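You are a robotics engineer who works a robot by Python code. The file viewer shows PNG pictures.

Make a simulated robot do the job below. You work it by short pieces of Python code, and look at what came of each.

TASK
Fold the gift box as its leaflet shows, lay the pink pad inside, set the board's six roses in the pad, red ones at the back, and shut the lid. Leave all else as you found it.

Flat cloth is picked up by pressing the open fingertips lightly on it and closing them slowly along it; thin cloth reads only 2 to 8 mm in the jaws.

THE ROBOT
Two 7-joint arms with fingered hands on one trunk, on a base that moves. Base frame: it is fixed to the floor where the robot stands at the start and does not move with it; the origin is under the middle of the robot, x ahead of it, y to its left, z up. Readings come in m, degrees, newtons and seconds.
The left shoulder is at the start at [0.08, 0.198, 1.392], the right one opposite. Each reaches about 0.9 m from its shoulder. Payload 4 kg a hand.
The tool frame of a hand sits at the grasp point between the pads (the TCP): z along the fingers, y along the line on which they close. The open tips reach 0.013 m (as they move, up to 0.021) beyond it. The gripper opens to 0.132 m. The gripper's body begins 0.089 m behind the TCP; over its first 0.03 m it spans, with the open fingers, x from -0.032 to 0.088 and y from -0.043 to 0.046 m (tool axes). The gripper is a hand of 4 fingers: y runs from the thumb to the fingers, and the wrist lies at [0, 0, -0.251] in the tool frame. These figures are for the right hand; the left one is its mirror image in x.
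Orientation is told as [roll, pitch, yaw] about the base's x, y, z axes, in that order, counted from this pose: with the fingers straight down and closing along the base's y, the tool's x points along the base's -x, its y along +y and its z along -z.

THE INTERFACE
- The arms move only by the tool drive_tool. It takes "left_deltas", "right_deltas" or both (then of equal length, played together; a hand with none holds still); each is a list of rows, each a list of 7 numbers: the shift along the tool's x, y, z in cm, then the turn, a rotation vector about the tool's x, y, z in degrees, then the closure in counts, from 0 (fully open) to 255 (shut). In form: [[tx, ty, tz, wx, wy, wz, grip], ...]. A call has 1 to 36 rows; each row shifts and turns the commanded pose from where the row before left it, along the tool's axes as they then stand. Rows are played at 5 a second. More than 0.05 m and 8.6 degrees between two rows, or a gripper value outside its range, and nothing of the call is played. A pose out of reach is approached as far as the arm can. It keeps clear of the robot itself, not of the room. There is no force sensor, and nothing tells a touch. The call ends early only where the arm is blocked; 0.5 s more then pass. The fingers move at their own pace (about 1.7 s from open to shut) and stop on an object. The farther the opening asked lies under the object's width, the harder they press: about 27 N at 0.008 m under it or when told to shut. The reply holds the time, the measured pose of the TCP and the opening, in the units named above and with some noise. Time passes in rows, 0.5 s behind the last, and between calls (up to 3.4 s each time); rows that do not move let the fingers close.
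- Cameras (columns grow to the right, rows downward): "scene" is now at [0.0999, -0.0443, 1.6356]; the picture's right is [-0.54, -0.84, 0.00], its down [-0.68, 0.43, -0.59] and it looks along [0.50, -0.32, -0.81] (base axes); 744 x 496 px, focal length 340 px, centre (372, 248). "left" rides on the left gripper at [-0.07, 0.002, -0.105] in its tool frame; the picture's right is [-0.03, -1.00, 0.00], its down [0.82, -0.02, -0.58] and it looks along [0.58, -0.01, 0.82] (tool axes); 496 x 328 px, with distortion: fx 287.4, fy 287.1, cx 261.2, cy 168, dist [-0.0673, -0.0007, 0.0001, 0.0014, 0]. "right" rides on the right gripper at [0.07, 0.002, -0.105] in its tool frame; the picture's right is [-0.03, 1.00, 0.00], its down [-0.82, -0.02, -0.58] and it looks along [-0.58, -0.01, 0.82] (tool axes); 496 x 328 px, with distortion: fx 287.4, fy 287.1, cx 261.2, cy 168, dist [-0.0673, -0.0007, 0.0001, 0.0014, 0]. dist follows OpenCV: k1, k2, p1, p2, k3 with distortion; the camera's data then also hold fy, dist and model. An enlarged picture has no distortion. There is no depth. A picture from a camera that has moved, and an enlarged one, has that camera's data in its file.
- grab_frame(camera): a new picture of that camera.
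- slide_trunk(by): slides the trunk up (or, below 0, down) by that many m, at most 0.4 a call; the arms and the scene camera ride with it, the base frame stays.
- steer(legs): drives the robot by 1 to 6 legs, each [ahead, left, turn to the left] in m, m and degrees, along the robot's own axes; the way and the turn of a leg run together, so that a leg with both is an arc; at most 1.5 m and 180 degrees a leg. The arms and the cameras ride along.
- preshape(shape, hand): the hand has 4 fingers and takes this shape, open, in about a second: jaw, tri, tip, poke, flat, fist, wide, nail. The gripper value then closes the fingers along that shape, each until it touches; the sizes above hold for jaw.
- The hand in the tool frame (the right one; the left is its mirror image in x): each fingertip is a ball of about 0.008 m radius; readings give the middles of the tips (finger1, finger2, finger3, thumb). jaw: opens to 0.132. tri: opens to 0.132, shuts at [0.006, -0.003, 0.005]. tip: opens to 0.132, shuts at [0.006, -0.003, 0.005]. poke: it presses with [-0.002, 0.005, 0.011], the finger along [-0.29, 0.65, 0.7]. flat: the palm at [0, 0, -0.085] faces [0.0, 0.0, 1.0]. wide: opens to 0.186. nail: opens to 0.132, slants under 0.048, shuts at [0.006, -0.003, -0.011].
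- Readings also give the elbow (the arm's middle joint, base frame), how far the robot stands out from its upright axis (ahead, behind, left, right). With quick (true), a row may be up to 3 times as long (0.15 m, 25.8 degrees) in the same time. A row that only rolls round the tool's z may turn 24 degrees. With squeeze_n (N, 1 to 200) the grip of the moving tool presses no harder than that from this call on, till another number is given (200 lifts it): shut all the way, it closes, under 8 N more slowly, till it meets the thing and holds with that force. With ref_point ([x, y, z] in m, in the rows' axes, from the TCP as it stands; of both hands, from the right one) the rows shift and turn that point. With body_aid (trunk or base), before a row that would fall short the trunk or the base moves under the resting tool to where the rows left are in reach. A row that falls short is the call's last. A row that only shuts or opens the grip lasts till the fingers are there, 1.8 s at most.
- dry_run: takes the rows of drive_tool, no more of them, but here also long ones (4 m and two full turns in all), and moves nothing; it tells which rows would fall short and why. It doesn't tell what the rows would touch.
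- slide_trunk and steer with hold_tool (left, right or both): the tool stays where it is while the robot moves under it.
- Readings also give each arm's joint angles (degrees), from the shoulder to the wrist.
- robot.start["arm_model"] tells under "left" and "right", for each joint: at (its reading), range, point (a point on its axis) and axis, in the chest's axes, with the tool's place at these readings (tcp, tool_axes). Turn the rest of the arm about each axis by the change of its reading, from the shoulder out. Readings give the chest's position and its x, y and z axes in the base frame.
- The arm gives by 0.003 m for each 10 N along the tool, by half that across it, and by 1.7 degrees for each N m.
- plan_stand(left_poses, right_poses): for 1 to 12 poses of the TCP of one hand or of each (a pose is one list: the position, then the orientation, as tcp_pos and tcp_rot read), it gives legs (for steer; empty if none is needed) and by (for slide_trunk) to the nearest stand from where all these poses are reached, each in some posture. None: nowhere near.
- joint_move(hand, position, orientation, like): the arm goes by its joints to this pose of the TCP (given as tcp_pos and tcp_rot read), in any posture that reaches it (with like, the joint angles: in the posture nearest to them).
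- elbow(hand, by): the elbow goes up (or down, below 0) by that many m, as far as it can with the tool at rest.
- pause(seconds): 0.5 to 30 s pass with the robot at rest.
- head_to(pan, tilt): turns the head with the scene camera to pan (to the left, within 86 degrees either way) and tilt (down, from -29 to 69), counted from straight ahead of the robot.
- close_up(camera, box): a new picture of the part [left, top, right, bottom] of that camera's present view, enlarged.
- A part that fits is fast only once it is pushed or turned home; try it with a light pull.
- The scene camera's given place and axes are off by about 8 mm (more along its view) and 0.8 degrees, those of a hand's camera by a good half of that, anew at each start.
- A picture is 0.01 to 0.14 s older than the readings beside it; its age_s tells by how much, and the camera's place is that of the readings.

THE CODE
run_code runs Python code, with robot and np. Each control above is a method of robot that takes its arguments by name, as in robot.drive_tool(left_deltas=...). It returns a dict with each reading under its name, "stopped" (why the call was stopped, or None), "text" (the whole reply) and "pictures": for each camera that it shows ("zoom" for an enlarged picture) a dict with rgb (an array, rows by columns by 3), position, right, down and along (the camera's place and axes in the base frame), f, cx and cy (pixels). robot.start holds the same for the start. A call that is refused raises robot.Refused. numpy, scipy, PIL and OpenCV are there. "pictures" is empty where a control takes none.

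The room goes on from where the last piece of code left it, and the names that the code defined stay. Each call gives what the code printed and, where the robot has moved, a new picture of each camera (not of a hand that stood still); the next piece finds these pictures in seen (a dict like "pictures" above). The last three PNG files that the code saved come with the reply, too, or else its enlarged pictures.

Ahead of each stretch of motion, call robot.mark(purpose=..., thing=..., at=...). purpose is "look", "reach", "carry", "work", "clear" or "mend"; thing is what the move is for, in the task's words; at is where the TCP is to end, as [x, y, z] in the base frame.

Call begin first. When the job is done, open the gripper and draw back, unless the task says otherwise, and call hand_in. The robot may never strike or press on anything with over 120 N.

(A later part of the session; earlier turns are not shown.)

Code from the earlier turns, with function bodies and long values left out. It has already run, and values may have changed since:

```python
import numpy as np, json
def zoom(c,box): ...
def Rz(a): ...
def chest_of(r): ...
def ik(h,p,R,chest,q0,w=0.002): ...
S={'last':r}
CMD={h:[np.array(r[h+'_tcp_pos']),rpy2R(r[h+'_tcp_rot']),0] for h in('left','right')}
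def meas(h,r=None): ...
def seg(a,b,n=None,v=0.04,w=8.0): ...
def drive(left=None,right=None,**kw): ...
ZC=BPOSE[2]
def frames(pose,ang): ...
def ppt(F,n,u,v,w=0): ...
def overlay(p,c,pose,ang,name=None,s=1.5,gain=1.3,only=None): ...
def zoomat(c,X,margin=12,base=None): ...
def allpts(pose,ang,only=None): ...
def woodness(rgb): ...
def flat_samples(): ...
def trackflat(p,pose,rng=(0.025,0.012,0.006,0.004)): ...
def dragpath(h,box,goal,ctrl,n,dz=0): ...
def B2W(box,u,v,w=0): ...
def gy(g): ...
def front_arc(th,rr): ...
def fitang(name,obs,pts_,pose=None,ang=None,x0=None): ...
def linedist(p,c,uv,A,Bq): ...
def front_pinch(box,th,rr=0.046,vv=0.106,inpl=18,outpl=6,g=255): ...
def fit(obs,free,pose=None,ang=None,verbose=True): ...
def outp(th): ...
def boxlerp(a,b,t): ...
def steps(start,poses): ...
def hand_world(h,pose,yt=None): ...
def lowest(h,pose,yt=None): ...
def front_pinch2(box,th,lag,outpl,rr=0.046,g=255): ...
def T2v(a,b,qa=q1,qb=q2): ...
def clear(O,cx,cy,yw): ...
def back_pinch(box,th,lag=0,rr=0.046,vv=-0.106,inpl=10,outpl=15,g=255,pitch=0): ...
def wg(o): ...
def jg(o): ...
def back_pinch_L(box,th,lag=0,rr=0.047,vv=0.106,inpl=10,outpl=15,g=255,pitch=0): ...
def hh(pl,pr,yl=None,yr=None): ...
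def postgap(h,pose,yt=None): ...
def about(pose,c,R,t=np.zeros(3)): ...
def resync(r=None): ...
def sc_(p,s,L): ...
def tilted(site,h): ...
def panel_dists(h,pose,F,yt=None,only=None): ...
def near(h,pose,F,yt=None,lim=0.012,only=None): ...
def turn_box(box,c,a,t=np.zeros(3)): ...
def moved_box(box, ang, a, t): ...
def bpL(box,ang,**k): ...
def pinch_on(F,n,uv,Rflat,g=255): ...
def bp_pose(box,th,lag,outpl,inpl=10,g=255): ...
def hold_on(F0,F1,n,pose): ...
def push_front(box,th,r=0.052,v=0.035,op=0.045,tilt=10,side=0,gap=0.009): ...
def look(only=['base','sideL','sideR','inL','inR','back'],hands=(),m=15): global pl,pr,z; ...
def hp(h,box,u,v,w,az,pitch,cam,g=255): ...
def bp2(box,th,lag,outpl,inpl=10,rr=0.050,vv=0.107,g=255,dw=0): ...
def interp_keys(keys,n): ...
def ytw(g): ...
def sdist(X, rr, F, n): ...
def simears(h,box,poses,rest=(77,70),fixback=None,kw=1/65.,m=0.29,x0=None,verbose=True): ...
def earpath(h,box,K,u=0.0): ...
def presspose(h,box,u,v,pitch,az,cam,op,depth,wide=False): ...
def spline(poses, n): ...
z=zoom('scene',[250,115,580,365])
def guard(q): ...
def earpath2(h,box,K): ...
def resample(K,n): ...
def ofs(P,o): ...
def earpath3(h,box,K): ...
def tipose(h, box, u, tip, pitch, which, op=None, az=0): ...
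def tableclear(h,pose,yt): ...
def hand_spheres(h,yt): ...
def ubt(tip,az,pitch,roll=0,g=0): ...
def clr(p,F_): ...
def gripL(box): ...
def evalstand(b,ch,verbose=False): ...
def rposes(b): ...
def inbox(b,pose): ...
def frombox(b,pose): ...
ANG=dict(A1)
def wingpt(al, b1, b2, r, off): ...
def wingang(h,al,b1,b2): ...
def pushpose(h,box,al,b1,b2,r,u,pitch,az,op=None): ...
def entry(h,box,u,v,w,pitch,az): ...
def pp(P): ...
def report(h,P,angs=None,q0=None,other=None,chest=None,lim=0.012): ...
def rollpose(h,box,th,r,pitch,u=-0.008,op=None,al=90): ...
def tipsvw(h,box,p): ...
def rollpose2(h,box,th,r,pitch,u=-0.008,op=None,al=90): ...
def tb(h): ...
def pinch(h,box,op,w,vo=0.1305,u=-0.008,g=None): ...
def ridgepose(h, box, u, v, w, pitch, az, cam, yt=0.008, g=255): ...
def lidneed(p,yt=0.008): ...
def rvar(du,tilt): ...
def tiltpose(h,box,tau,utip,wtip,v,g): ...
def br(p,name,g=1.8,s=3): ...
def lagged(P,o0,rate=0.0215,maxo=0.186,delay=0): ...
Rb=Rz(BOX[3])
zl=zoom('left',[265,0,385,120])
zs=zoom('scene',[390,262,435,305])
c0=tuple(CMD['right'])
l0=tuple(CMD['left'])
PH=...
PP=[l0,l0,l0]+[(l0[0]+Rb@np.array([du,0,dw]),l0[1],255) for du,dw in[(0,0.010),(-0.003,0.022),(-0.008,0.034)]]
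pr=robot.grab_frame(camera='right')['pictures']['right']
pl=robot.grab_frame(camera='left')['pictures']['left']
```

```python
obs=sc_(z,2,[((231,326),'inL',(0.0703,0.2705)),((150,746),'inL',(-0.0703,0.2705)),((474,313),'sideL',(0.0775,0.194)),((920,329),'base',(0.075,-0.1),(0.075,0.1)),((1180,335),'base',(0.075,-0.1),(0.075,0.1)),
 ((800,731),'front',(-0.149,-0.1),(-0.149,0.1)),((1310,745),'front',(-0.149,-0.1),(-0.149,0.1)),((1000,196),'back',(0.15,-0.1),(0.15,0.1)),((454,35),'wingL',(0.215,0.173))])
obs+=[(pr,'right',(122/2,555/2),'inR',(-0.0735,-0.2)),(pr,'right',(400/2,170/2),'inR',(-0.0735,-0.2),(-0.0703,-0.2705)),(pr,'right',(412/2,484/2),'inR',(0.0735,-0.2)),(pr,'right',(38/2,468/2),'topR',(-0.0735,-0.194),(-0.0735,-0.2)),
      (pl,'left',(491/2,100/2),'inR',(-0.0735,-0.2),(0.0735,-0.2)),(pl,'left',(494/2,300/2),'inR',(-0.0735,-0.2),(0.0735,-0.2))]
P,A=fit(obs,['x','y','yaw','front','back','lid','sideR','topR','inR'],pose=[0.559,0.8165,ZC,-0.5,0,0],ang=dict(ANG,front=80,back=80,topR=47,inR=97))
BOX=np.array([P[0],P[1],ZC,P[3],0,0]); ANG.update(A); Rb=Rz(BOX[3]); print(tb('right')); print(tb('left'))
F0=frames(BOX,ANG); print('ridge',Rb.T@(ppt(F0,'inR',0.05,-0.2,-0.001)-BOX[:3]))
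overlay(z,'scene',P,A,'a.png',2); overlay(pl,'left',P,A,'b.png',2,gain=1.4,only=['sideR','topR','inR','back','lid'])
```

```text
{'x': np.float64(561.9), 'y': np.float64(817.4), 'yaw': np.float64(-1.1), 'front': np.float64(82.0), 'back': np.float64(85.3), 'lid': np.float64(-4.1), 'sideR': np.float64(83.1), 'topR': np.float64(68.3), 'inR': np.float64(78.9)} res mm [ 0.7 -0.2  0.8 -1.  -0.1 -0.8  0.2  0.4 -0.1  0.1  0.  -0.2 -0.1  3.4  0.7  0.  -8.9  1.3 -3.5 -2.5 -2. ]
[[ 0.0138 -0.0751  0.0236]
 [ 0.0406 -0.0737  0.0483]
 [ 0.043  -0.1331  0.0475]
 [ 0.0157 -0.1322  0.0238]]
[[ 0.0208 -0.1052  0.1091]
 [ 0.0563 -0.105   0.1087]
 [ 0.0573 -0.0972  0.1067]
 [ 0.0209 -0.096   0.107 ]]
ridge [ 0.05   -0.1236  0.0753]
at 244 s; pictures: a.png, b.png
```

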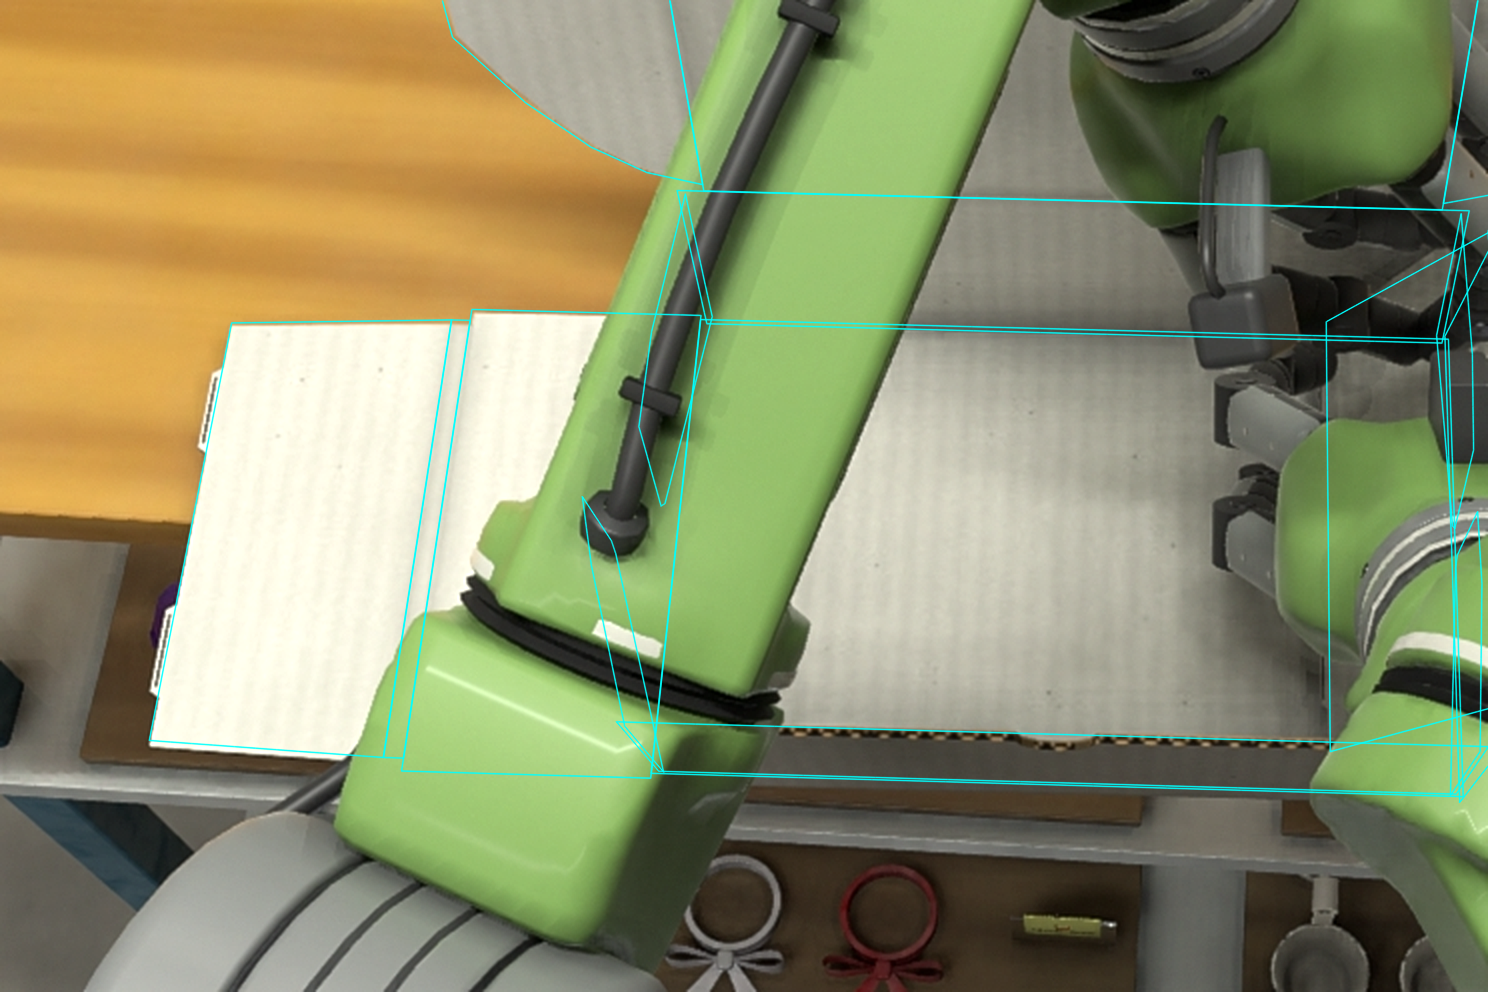

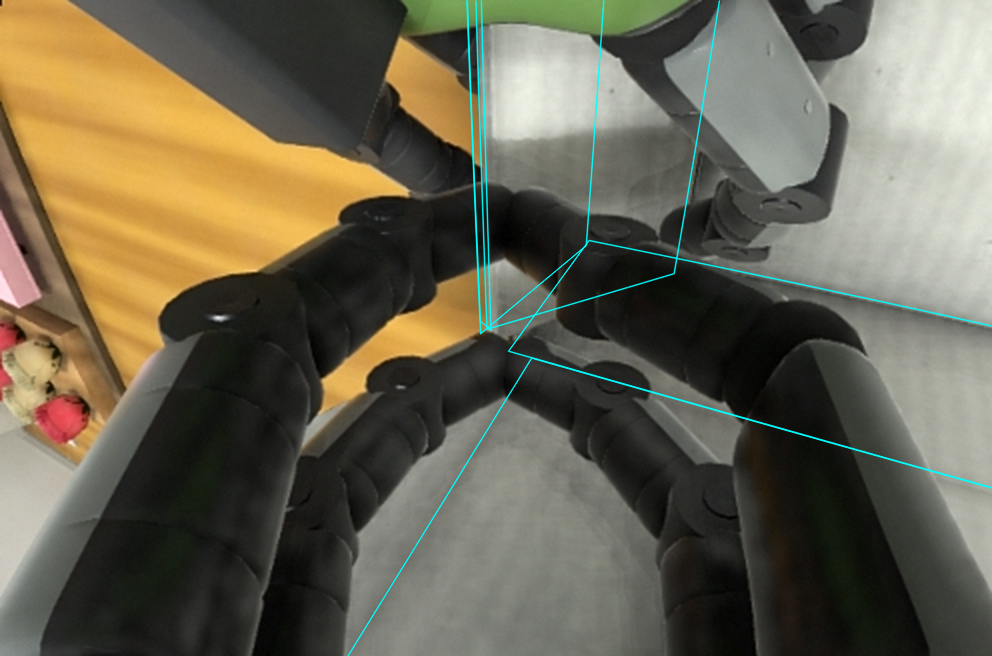

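```python
P,A=fit(obs[:11]+obs[12:],['x','y','yaw','front','back','lid','sideR','topR','inR'])
overlay(pr,'right',P,A,'a.png',2,gain=2.0,only=['sideR','topR','inR','back','lid','wingR','front']); overlay(pl,'left',P,A,'b.png',2,gain=1.4,only=['sideR','topR','inR','back','lid'])
zs=zoom('scene',[385,215,465,305]); br(zs,'c.png',1.3,1.5)
```

```text
{'x': np.float64(562.6), 'y': np.float64(817.1), 'yaw': np.float64(-0.8), 'front': np.float64(81.5), 'back': np.float64(85.8), 'lid': np.float64(-5.5), 'sideR': np.float64(86.2), 'topR': np.float64(60.4), 'inR': np.float64(91.8)} res mm [ 0.1  0.4  0.8  0.  -0.4 -0.6 -0.2 -0.4  0.3 -0.3  0.  -0.3 -0.2  0.7 -1.1 -0.  -1.7  0.1  0.9]
at 244 s; pictures: a.png, b.png, c.png
```

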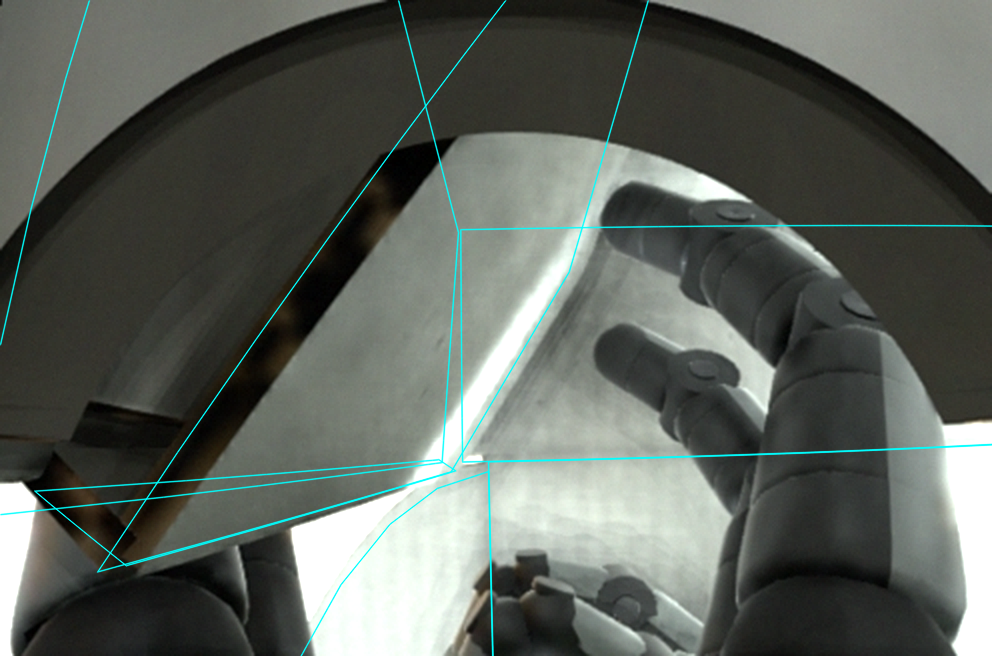

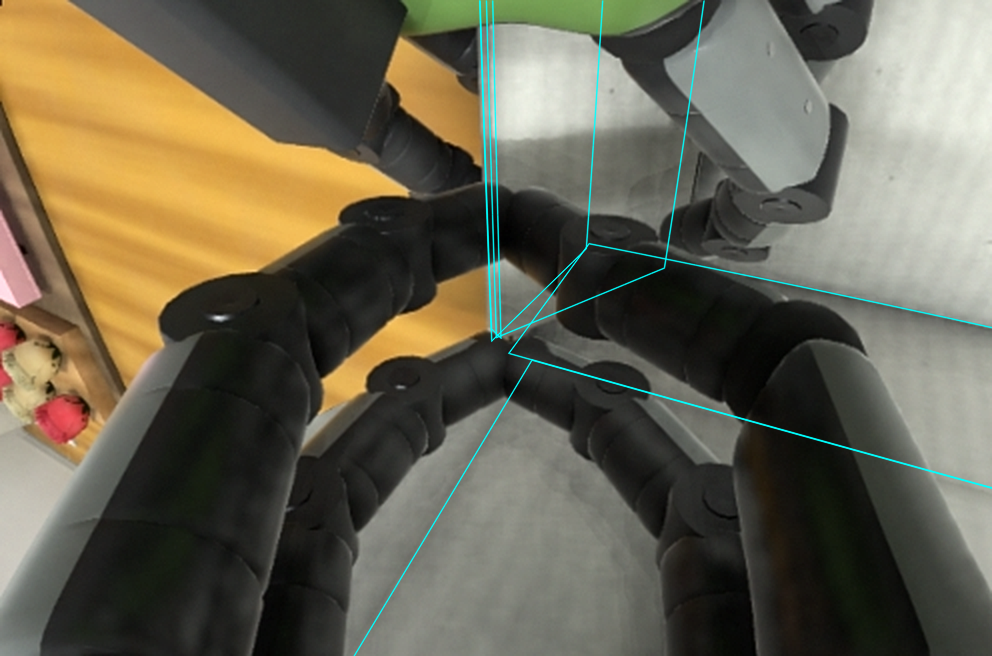

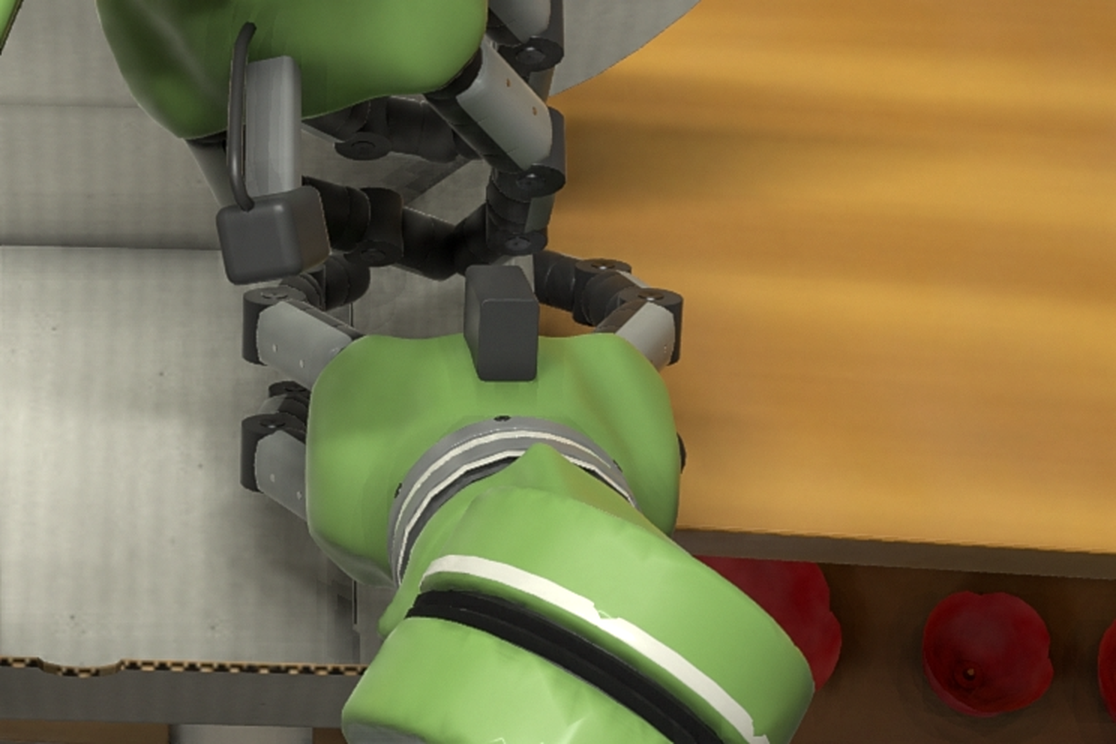

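```python
BOX=np.array([P[0],P[1],ZC,P[3],0,0]); ANG.update(A); Rb=Rz(BOX[3])
F0=frames(BOX,ANG); rg=Rb.T@(ppt(F0,'inR',0.04,-0.2,-0.001)-BOX[:3]); print('ridge',rg); print(tb('right')); print(S['last']['left_fingertips'])
RN=(meas('right')[0],meas('right')[1],wg(0.042))
def shifted(p,du=0,dv=0,dw=0): return (p[0]+Rz(BOX[3])@np.array([du,dv,dw]),p[1],p[2])
for pitch in(80,88):
  for uc in(0.040,0.046):
    p=ridgepose('left',BOX,uc,rg[1]+0.002,0.085,pitch,0,90,yt=0.0055); q,ep,er=ik('left',p[0],p[1],chest_of(S['last']),S['last']['left_joint angles'])
    print(pitch,uc,np.round(q).astype(int),round(ep*1000,1),'lid %.0f'%lidneed(p),'hh',[hh(p,shifted(RN,du,dv,dw),0.008,0.029) for du,dv,dw in[(0,0,0),(-0.016,0,0.003),(-0.016,-0.015,0.003),(-0.016,-0.035,0.003)]])
A2=dict(ANG,front=86,back=88,sideR=90,topR=90,inR=88)
for du,dv,dw in[(0,0,0),(-0.016,0,0.003),(-0.016,-0.015,0.003),(-0.016,-0.035,0.003)]: print(near('right',shifted(RN,du,dv,dw),frames(BOX,A2),0.029,0.012))
```

```text
ridge [ 0.04   -0.1199  0.0761]
[[ 0.0126 -0.0749  0.0236]
 [ 0.0395 -0.0736  0.0483]
 [ 0.0416 -0.133   0.0475]
 [ 0.0142 -0.1319  0.0238]]
[[-0.0178, 0.0065, 0.0054], [0.0176, 0.0056, 0.0054], [0.0185, -0.0024, 0.0039], [-0.0179, -0.0028, 0.0034]]
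80 0.04 [ -34   13   27   71   58 -134   -5] 0.0 lid 5 hh [-0.0003, 0.0056, 0.0106, 0.0071]
80 0.046 [ -34   14   26   70   58 -133   -6] 0.0 lid 6 hh [0.0024, 0.0089, 0.0144, 0.0106]
88 0.04 [ -38   17   26   66   55 -139    0] 0.0 lid 5 hh [-0.0014, 0.004, 0.0112, 0.0074]
88 0.046 [ -37   18   25   65   54 -138   -1] 0.0 lid 6 hh [0.0008, 0.0075, 0.0148, 0.0109]
{'front': (1, (72, 0, -108)), 'earBR': (3, (18, -29, 5)), 'earFR': (4, (72, 0, -108)), 'sideR': (1, (-18, -29, 5)), 'topR': (10, (-18, -37, -17)), 'inR': (8, (-18, -29, 5))}
{'earBR': (3, (-18, -29, 5)), 'earFR': (3, (18, -29, 5)), 'sideR': (1, (-18, -29, 5)), 'topR': (9, (-18, -37, -17)), 'inR': (8, (-18, -29, 5))}
{}
{'earBR': (1, (-18, 29, 5)), 'earFR': (1, (18, 29, 5)), 'sideR': (2, (18, 29, 5)), 'topR': (3, (-18, 37, -17)), 'inR': (-6, (18, 29, 5))}
at 244 s; pictures: none, as the robot has not moved
```

```python
def lp(v,w,u=0.046,pitch=70): return ridgepose('left',BOX,u,v,w,pitch,0,90,yt=0.0026)
l0=tuple(CMD['left']); c0=tuple(CMD['right'])
PP=[seg(l0,lp(-0.115,0.092),2)[0],lp(-0.115,0.092),lp(-0.115,0.086),lp(-0.114,0.082),lp(-0.113,0.079),lp(-0.113,0.079),lp(-0.113,0.079),lp(-0.113,0.079)]
PH=[c0]*5+[shifted(c0,-0.006,0,0.003),shifted(c0,-0.012,0,0.006),shifted(c0,-0.016,0,0.008)]
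print([hh(a,b,0.006,0.029) for a,b in zip(PP,PH)]); steps(l0,PP)
robot.mark(purpose='mend',thing='right inner wall: crease the top fold past flat',at=[float(x) for x in PP[-1][0]])
r=drive(left=PP,right=PH); print(tb('right')); print(tb('left'))
pr=robot.grab_frame(camera='right')['pictures']['right']; br(pr,'b.png',1.7,2); pl=robot.grab_frame(camera='left')['pictures']['left']; br(pl,'c.png',1.5,2)
zr=zoom('right',[120,180,300,300]); br(zr,'a.png',2.5,2.5)
```

```text
[0.0164, 0.0118, 0.008, 0.0054, 0.0039, 0.0048, 0.0062, 0.0075]
max step cm 1.3 deg 2.6
t 246.5 stopped: None base [0.1339, 0.8006, 0.2] chest z 1.2948
  left [0.6063 0.7004 0.8527] [20.3, 0.2, 179.1] open 0.0 | err mm [-0.8 -2.3  6.2] deg 0.4 q [-28.5, 8.8, 26.4, 76.1, 62.6, -125.9, -13.4]
  right [0.5684 0.7142 0.8106] [0.1, -43.1, 0.6] open 0.0424 | err mm [-0.9 -0.1  0.2] deg 0.1 q [-29.7, -37.3, 27.5, 107.6, -2.8, -71.5, -36.2]
[[-0.0033 -0.0744  0.0329]
 [ 0.0229 -0.0738  0.0572]
 [ 0.0235 -0.1314  0.0573]
 [-0.0022 -0.1322  0.0327]]
[[ 0.0275 -0.124   0.0879]
 [ 0.0629 -0.1232  0.0878]
 [ 0.0638 -0.1152  0.0864]
 [ 0.0274 -0.1146  0.0866]]
at 246 s; pictures: scene, right, left, b.png, c.png, a.png
```

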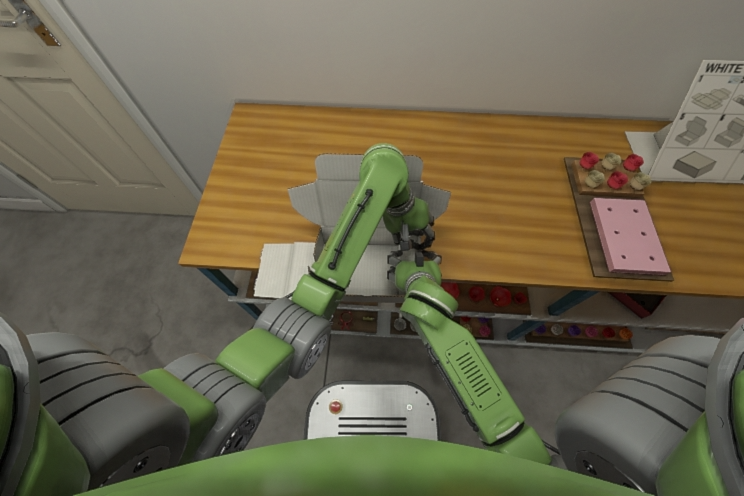

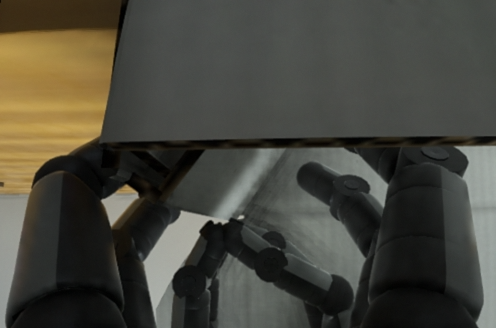

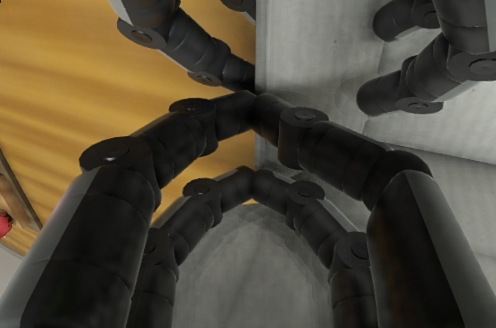

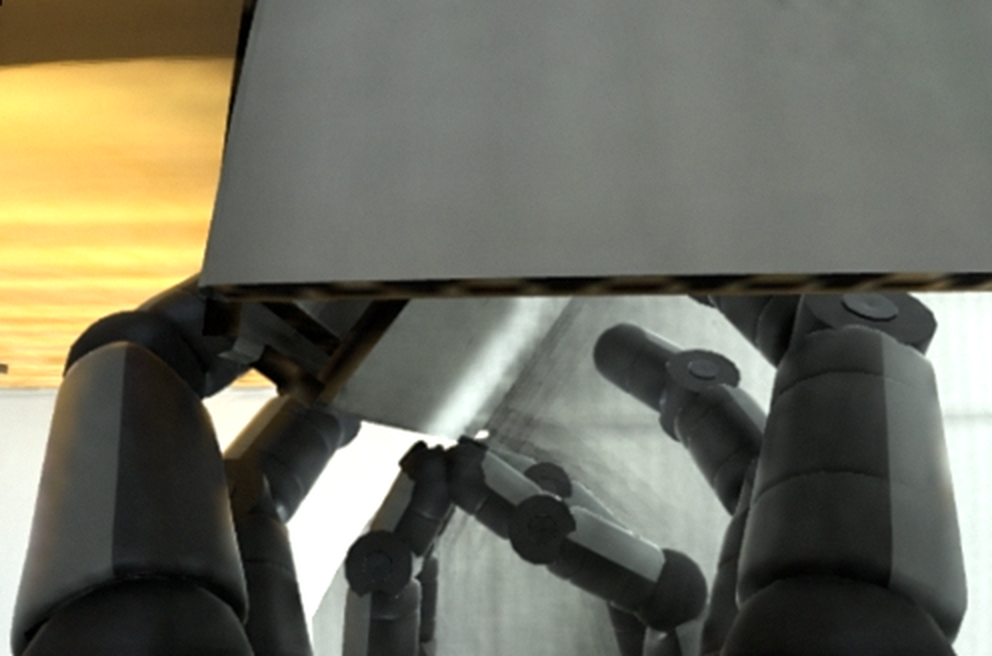

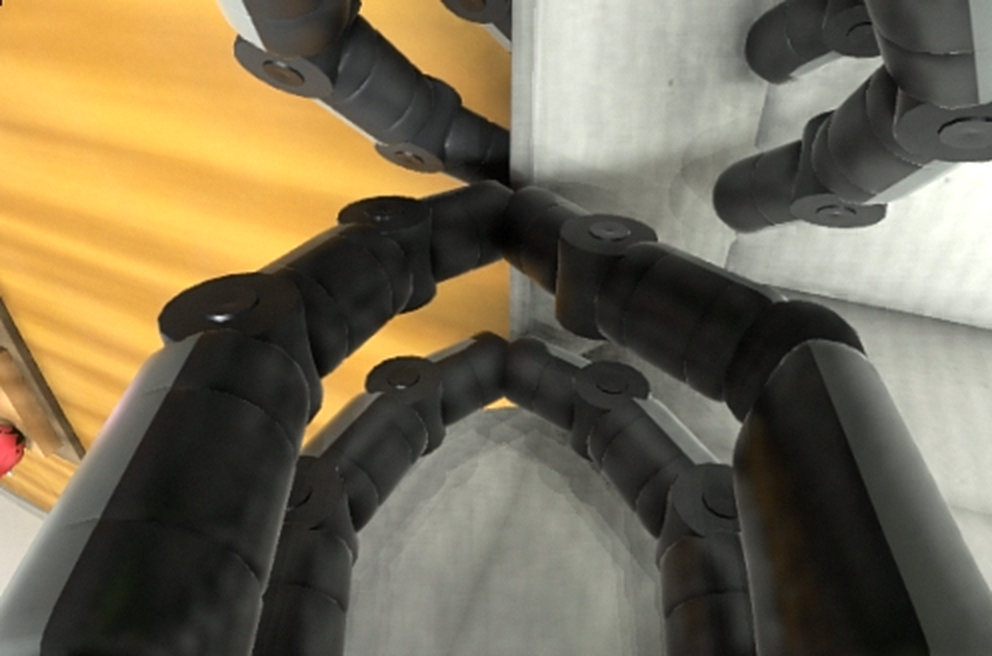

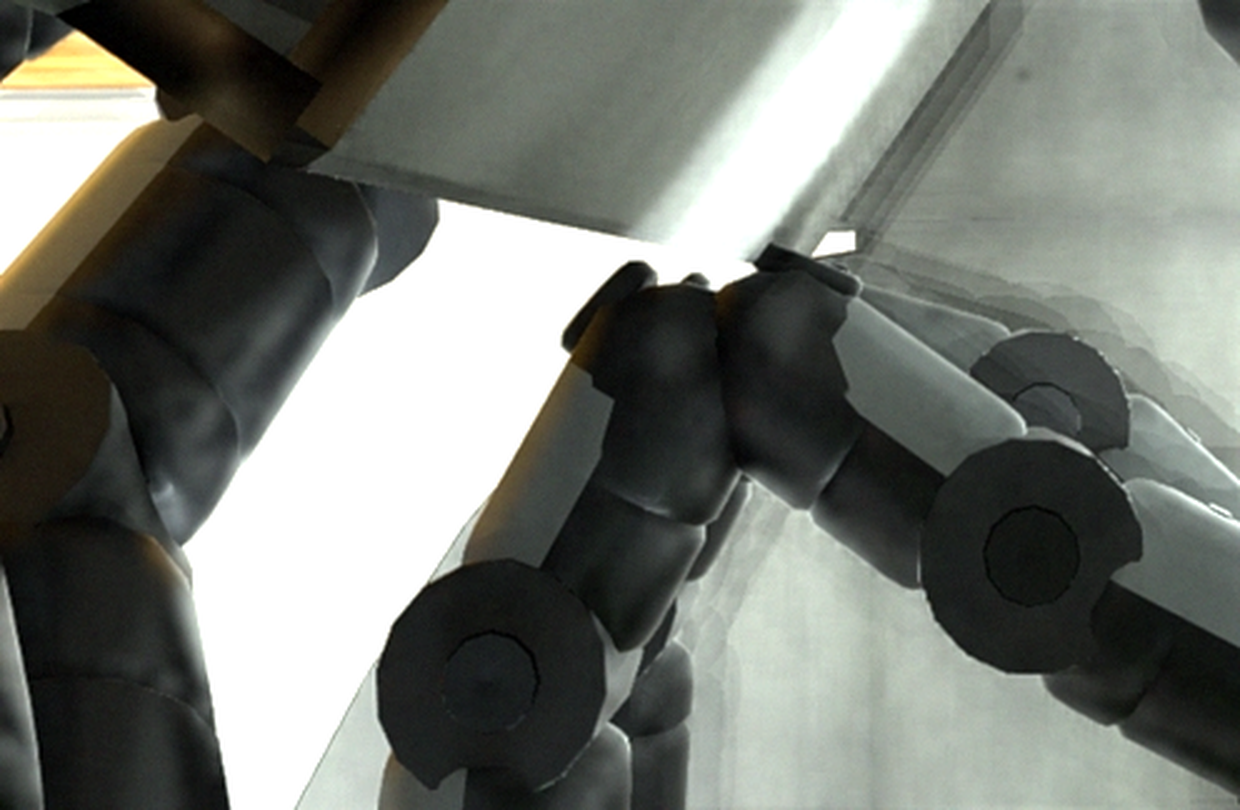

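```python
PP=[lp(-0.1145,0.086),lp(-0.117,0.090),lp(-0.121,0.090,pitch=68),lp(-0.1215,0.086,pitch=67),lp(-0.121,0.083,pitch=67)]
r=drive(left=PP); print(tb('right')); print(tb('left'))
zr=zoom('right',[90,130,300,270]); br(zr,'a.png',2.5,2.5); pl=robot.grab_frame(camera='left')['pictures']['left']; br(pl,'c.png',1.5,2)
```

```text
t 247.7 stopped: None base [0.1339, 0.8006, 0.2] chest z 1.2939
  left [0.6075 0.6938 0.851 ] [22.9, 0.0, 179.2] open 0.0 | err mm [ 0.5 -1.2  0.5] deg 0.1 q [-28.1, 8.6, 26.0, 76.2, 63.5, -123.5, -14.9]
  right [0.5687 0.714  0.8107] [0.2, -43.1, 0.6] open 0.0424 | err mm [-0.6 -0.3  0.3] deg 0.2 q [-29.7, -37.3, 27.5, 107.7, -2.8, -71.5, -36.2]
[[-0.0033 -0.0731  0.033 ]
 [ 0.0232 -0.074   0.0573]
 [ 0.0239 -0.1316  0.0573]
 [-0.0019 -0.1324  0.0328]]
[[ 0.0287 -0.1307  0.0867]
 [ 0.0641 -0.1299  0.0863]
 [ 0.065  -0.122   0.0846]
 [ 0.0286 -0.1214  0.0849]]
at 248 s; pictures: scene, left, a.png, c.png
```

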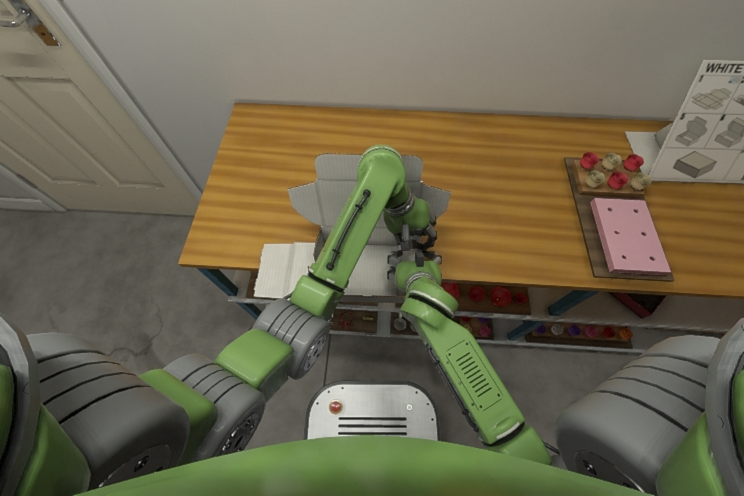

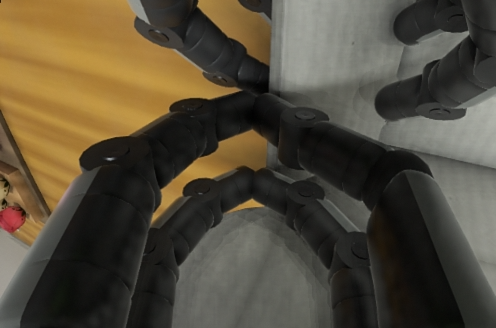

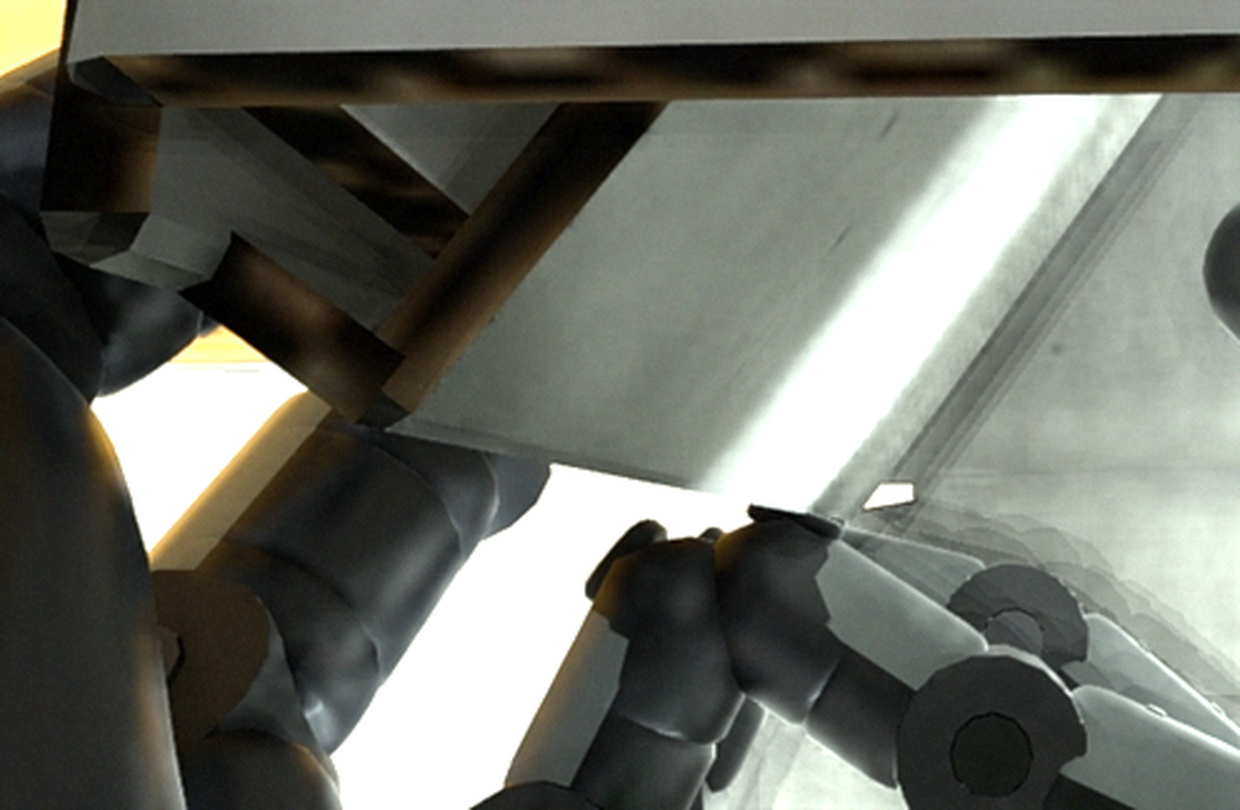

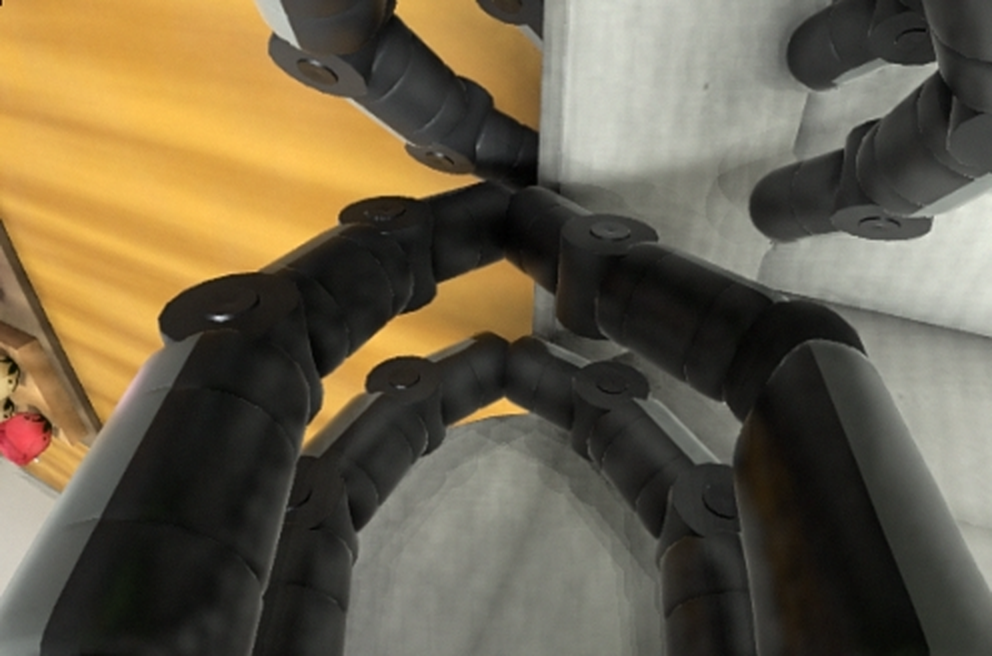

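```python
import inspect
print(BOX,ANG)
print(CMD)
print(tb('left'),tb('right'))
look()
```

```text
[ 0.5626  0.8171  0.7619 -0.7692  0.      0.    ] {'front': np.float64(81.47250041035083), 'back': np.float64(85.75955847515011), 'earFL': np.float64(73.20171596266965), 'earFR': 88, 'lid': np.float64(-5.483044581099659), 'earBL': np.float64(83.84438037085148), 'earBR': 88, 'sideR': np.float64(86.16383256724131), 'inR': np.float64(91.81207773339571), 'wingR': np.float64(-1.2208488455393012), 'topR': np.float64(60.411875100611816)}
{'left': [array([0.607 , 0.695 , 0.8505]), array([[ 0.9999, -0.0124, -0.0052],
       [-0.0134, -0.9204, -0.3907],
       [-0.    ,  0.3907, -0.9205]]), 255], 'right': [array([0.5693, 0.7143, 0.8104]), array([[-0.7313, -0.0109,  0.682 ],
       [-0.008 ,  0.9999,  0.0074],
       [-0.682 ,  0.    , -0.7314]]), 197.41935483870967]}
[[ 0.0287 -0.1307  0.0867]
 [ 0.0641 -0.1299  0.0863]
 [ 0.065  -0.122   0.0846]
 [ 0.0286 -0.1214  0.0849]] [[-0.0033 -0.0731  0.033 ]
 [ 0.0232 -0.074   0.0573]
 [ 0.0239 -0.1316  0.0573]
 [-0.0019 -0.1324  0.0328]]
at 248 s; pictures: a.png
```

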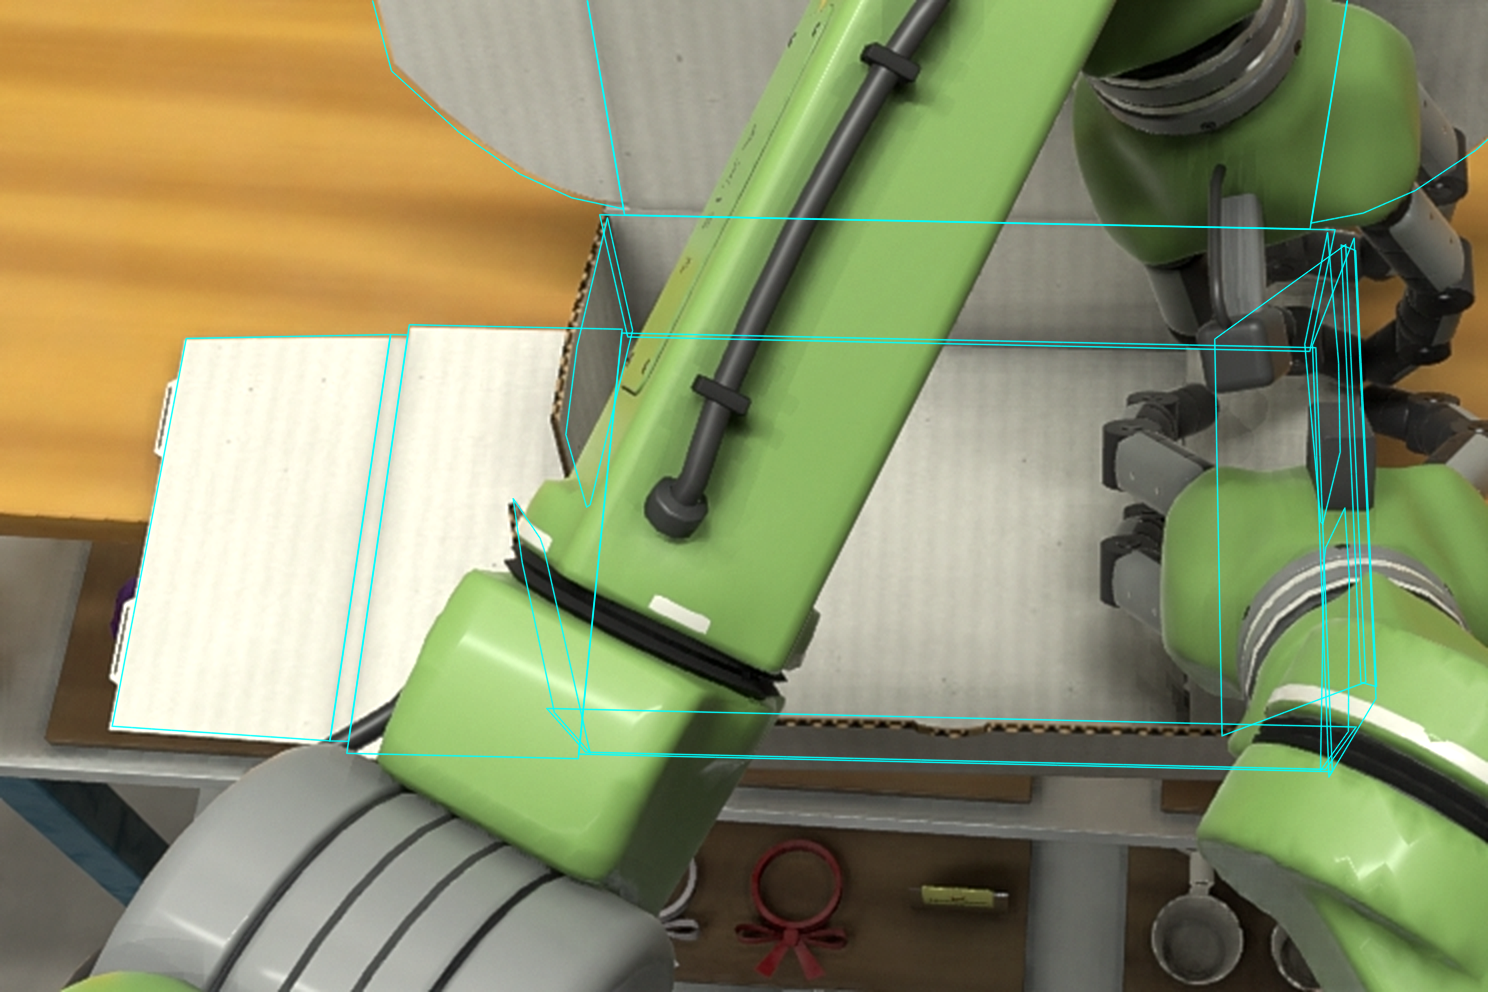

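```python
p=zoom('right',[90,130,300,270]); br(p,'a.png',1.5,2)
p=robot.grab_frame(camera='right')['pictures']['right']; br(p,'b.png',1.5,2)
p=robot.grab_frame(camera='left')['pictures']['left']; br(p,'c.png',1.5,2)
import dis
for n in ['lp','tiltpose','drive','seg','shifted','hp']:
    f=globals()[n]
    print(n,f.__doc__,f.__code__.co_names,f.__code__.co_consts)
```

```text
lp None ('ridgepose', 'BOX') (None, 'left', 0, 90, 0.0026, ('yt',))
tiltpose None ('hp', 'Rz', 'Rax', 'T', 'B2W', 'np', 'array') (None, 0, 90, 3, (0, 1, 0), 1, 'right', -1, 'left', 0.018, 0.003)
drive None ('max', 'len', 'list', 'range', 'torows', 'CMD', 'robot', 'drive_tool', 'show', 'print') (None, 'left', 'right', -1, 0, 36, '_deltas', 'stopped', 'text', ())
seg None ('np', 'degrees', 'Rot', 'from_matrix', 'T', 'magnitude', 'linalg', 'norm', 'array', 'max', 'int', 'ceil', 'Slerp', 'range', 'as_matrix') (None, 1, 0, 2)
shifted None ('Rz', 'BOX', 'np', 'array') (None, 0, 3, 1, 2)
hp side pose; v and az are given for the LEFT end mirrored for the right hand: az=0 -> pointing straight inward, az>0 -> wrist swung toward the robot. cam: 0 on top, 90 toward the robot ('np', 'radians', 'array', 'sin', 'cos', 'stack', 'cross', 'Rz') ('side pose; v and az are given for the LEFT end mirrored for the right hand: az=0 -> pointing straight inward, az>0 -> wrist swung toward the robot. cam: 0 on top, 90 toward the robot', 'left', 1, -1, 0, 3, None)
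at 248 s; pictures: a.png, b.png, c.png
```

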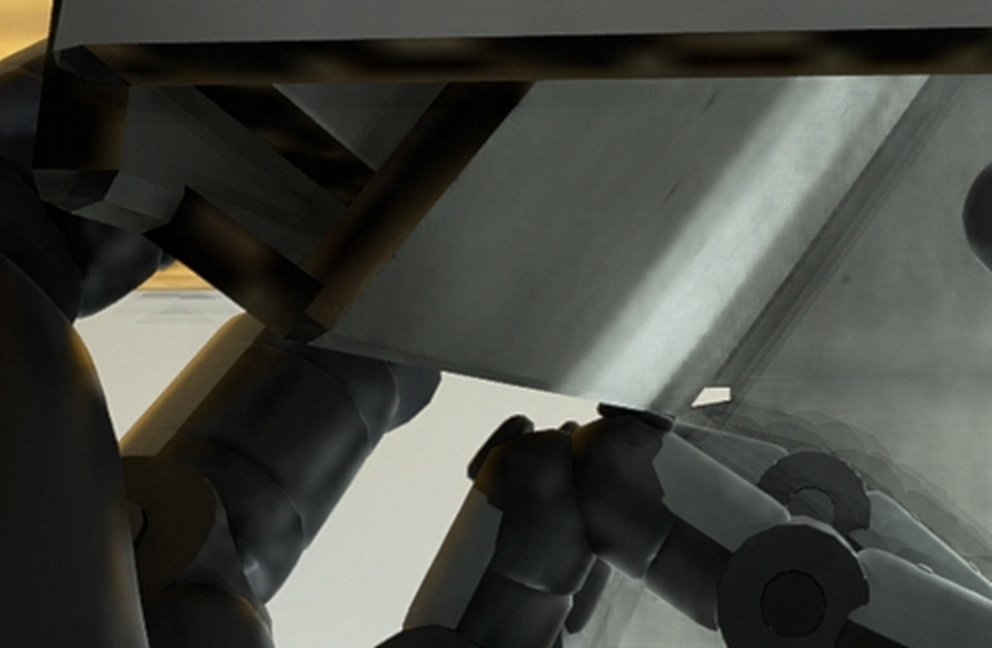

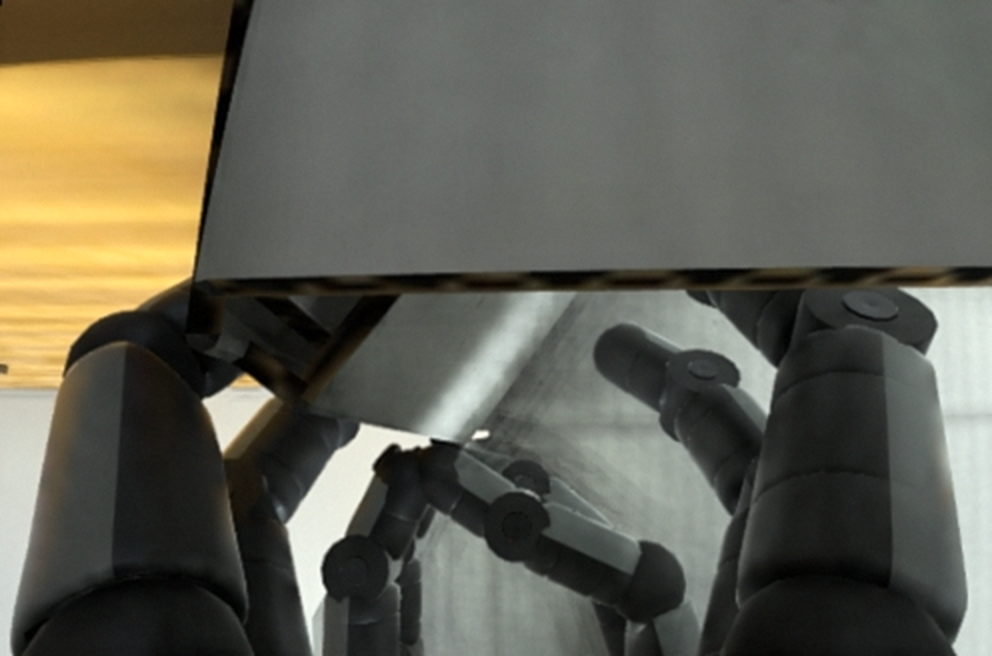

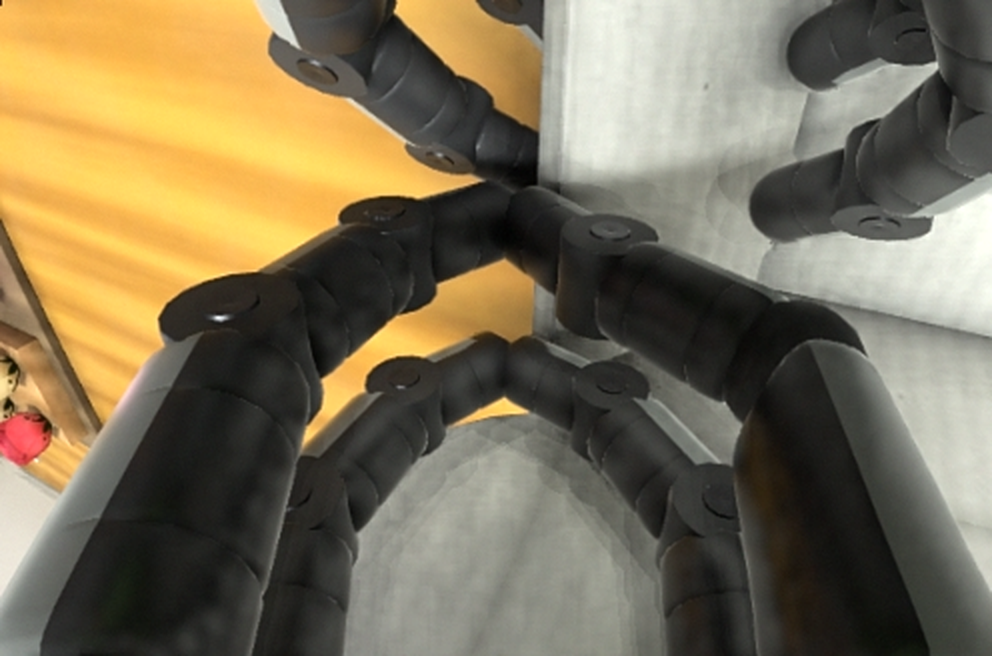

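```python
tgt=lp(-0.116,0.074,pitch=67)
robot.mark(purpose='work',thing='gift box (right side wall)',at=list(tgt[0]))
r=drive(left=seg(CMD['left'],tgt,n=4))
print(tb('left'),tb('right'))
p=zoom('right',[90,130,300,270]); br(p,'a.png',1.5,2)
```

```text
t 248.9 stopped: None base [0.1339, 0.8006, 0.2] chest z 1.2933
  left [0.6067 0.6983 0.8505] [23.2, 0.4, 179.0] open 0.0 | err mm [-0.3 -1.7  9. ] deg 0.5 q [-27.6, 8.3, 25.7, 76.5, 63.3, -122.7, -16.0]
  right [0.5678 0.7137 0.8109] [0.1, -43.1, 0.6] open 0.0425 | err mm [-1.5 -0.6  0.5] deg 0.1 q [-29.7, -37.3, 27.5, 107.6, -2.8, -71.4, -36.3]
[[ 0.0279 -0.1262  0.0861]
 [ 0.0633 -0.1255  0.086 ]
 [ 0.0634 -0.1182  0.0835]
 [ 0.0281 -0.1162  0.0847]] [[-0.0036 -0.0752  0.0332]
 [ 0.0223 -0.0743  0.0575]
 [ 0.0229 -0.1319  0.0576]
 [-0.0028 -0.1327  0.033 ]]
at 249 s; pictures: scene, left, a.png
```

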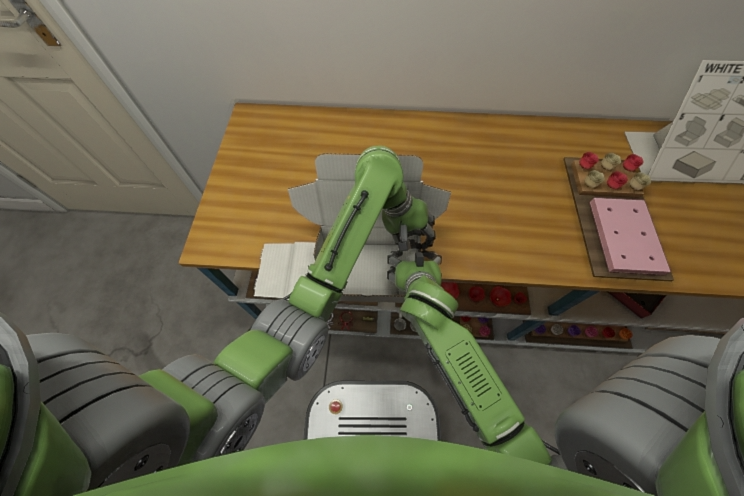

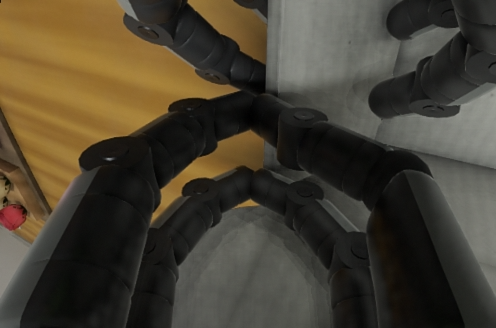

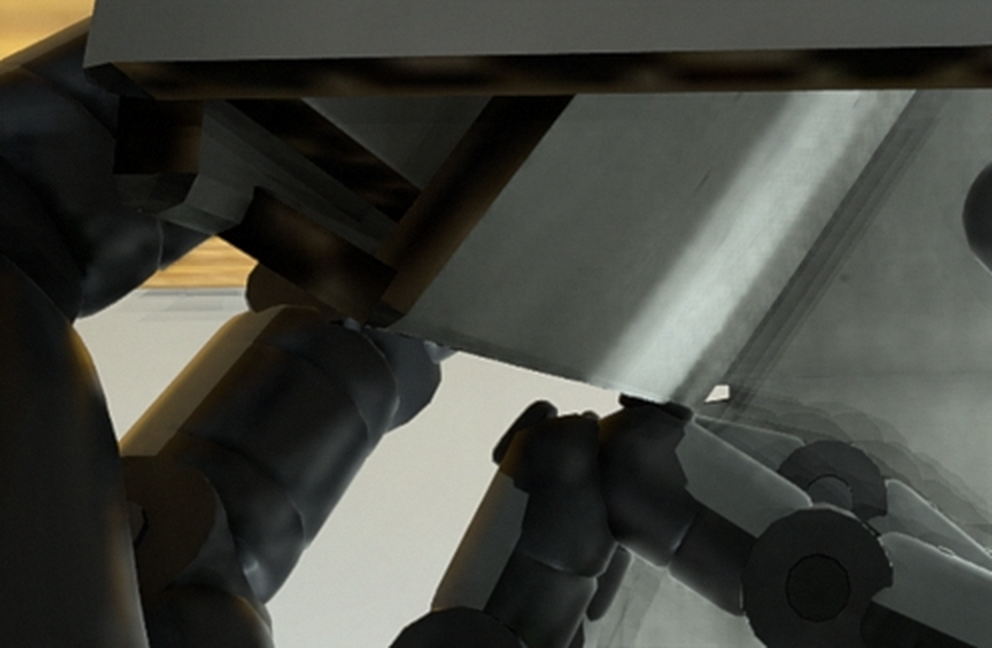

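```python
tgt=lp(-0.113,0.066,pitch=67)
robot.mark(purpose='work',thing='gift box (right side wall)',at=list(tgt[0]))
r=drive(left=seg(CMD['left'],tgt,n=4))
print(tb('left'),tb('right'))
p=zoom('right',[90,130,300,270]); br(p,'a.png',1.5,2)
```

```text
t 250.2 stopped: None base [0.1339, 0.8006, 0.2] chest z 1.2944
  left [0.6075 0.6996 0.8479] [23.5, 0.5, 179.3] open 0.0 | err mm [ 0.4 -3.4 14.4] deg 0.7 q [-27.1, 7.9, 25.4, 76.8, 63.0, -121.8, -16.9]
  right [0.5675 0.7138 0.8112] [0.1, -43.1, 0.6] open 0.0424 | err mm [-1.8 -0.5  0.8] deg 0.1 q [-29.6, -37.3, 27.5, 107.6, -2.8, -71.4, -36.3]
[[ 0.0283 -0.1269  0.0837]
 [ 0.0655 -0.1269  0.0834]
 [ 0.0649 -0.1167  0.0844]
 [ 0.0282 -0.1169  0.0852]] [[-0.0039 -0.0751  0.0335]
 [ 0.022  -0.0742  0.0578]
 [ 0.0226 -0.1318  0.0579]
 [-0.0031 -0.1326  0.0333]]
at 250 s; pictures: scene, left, a.png
```

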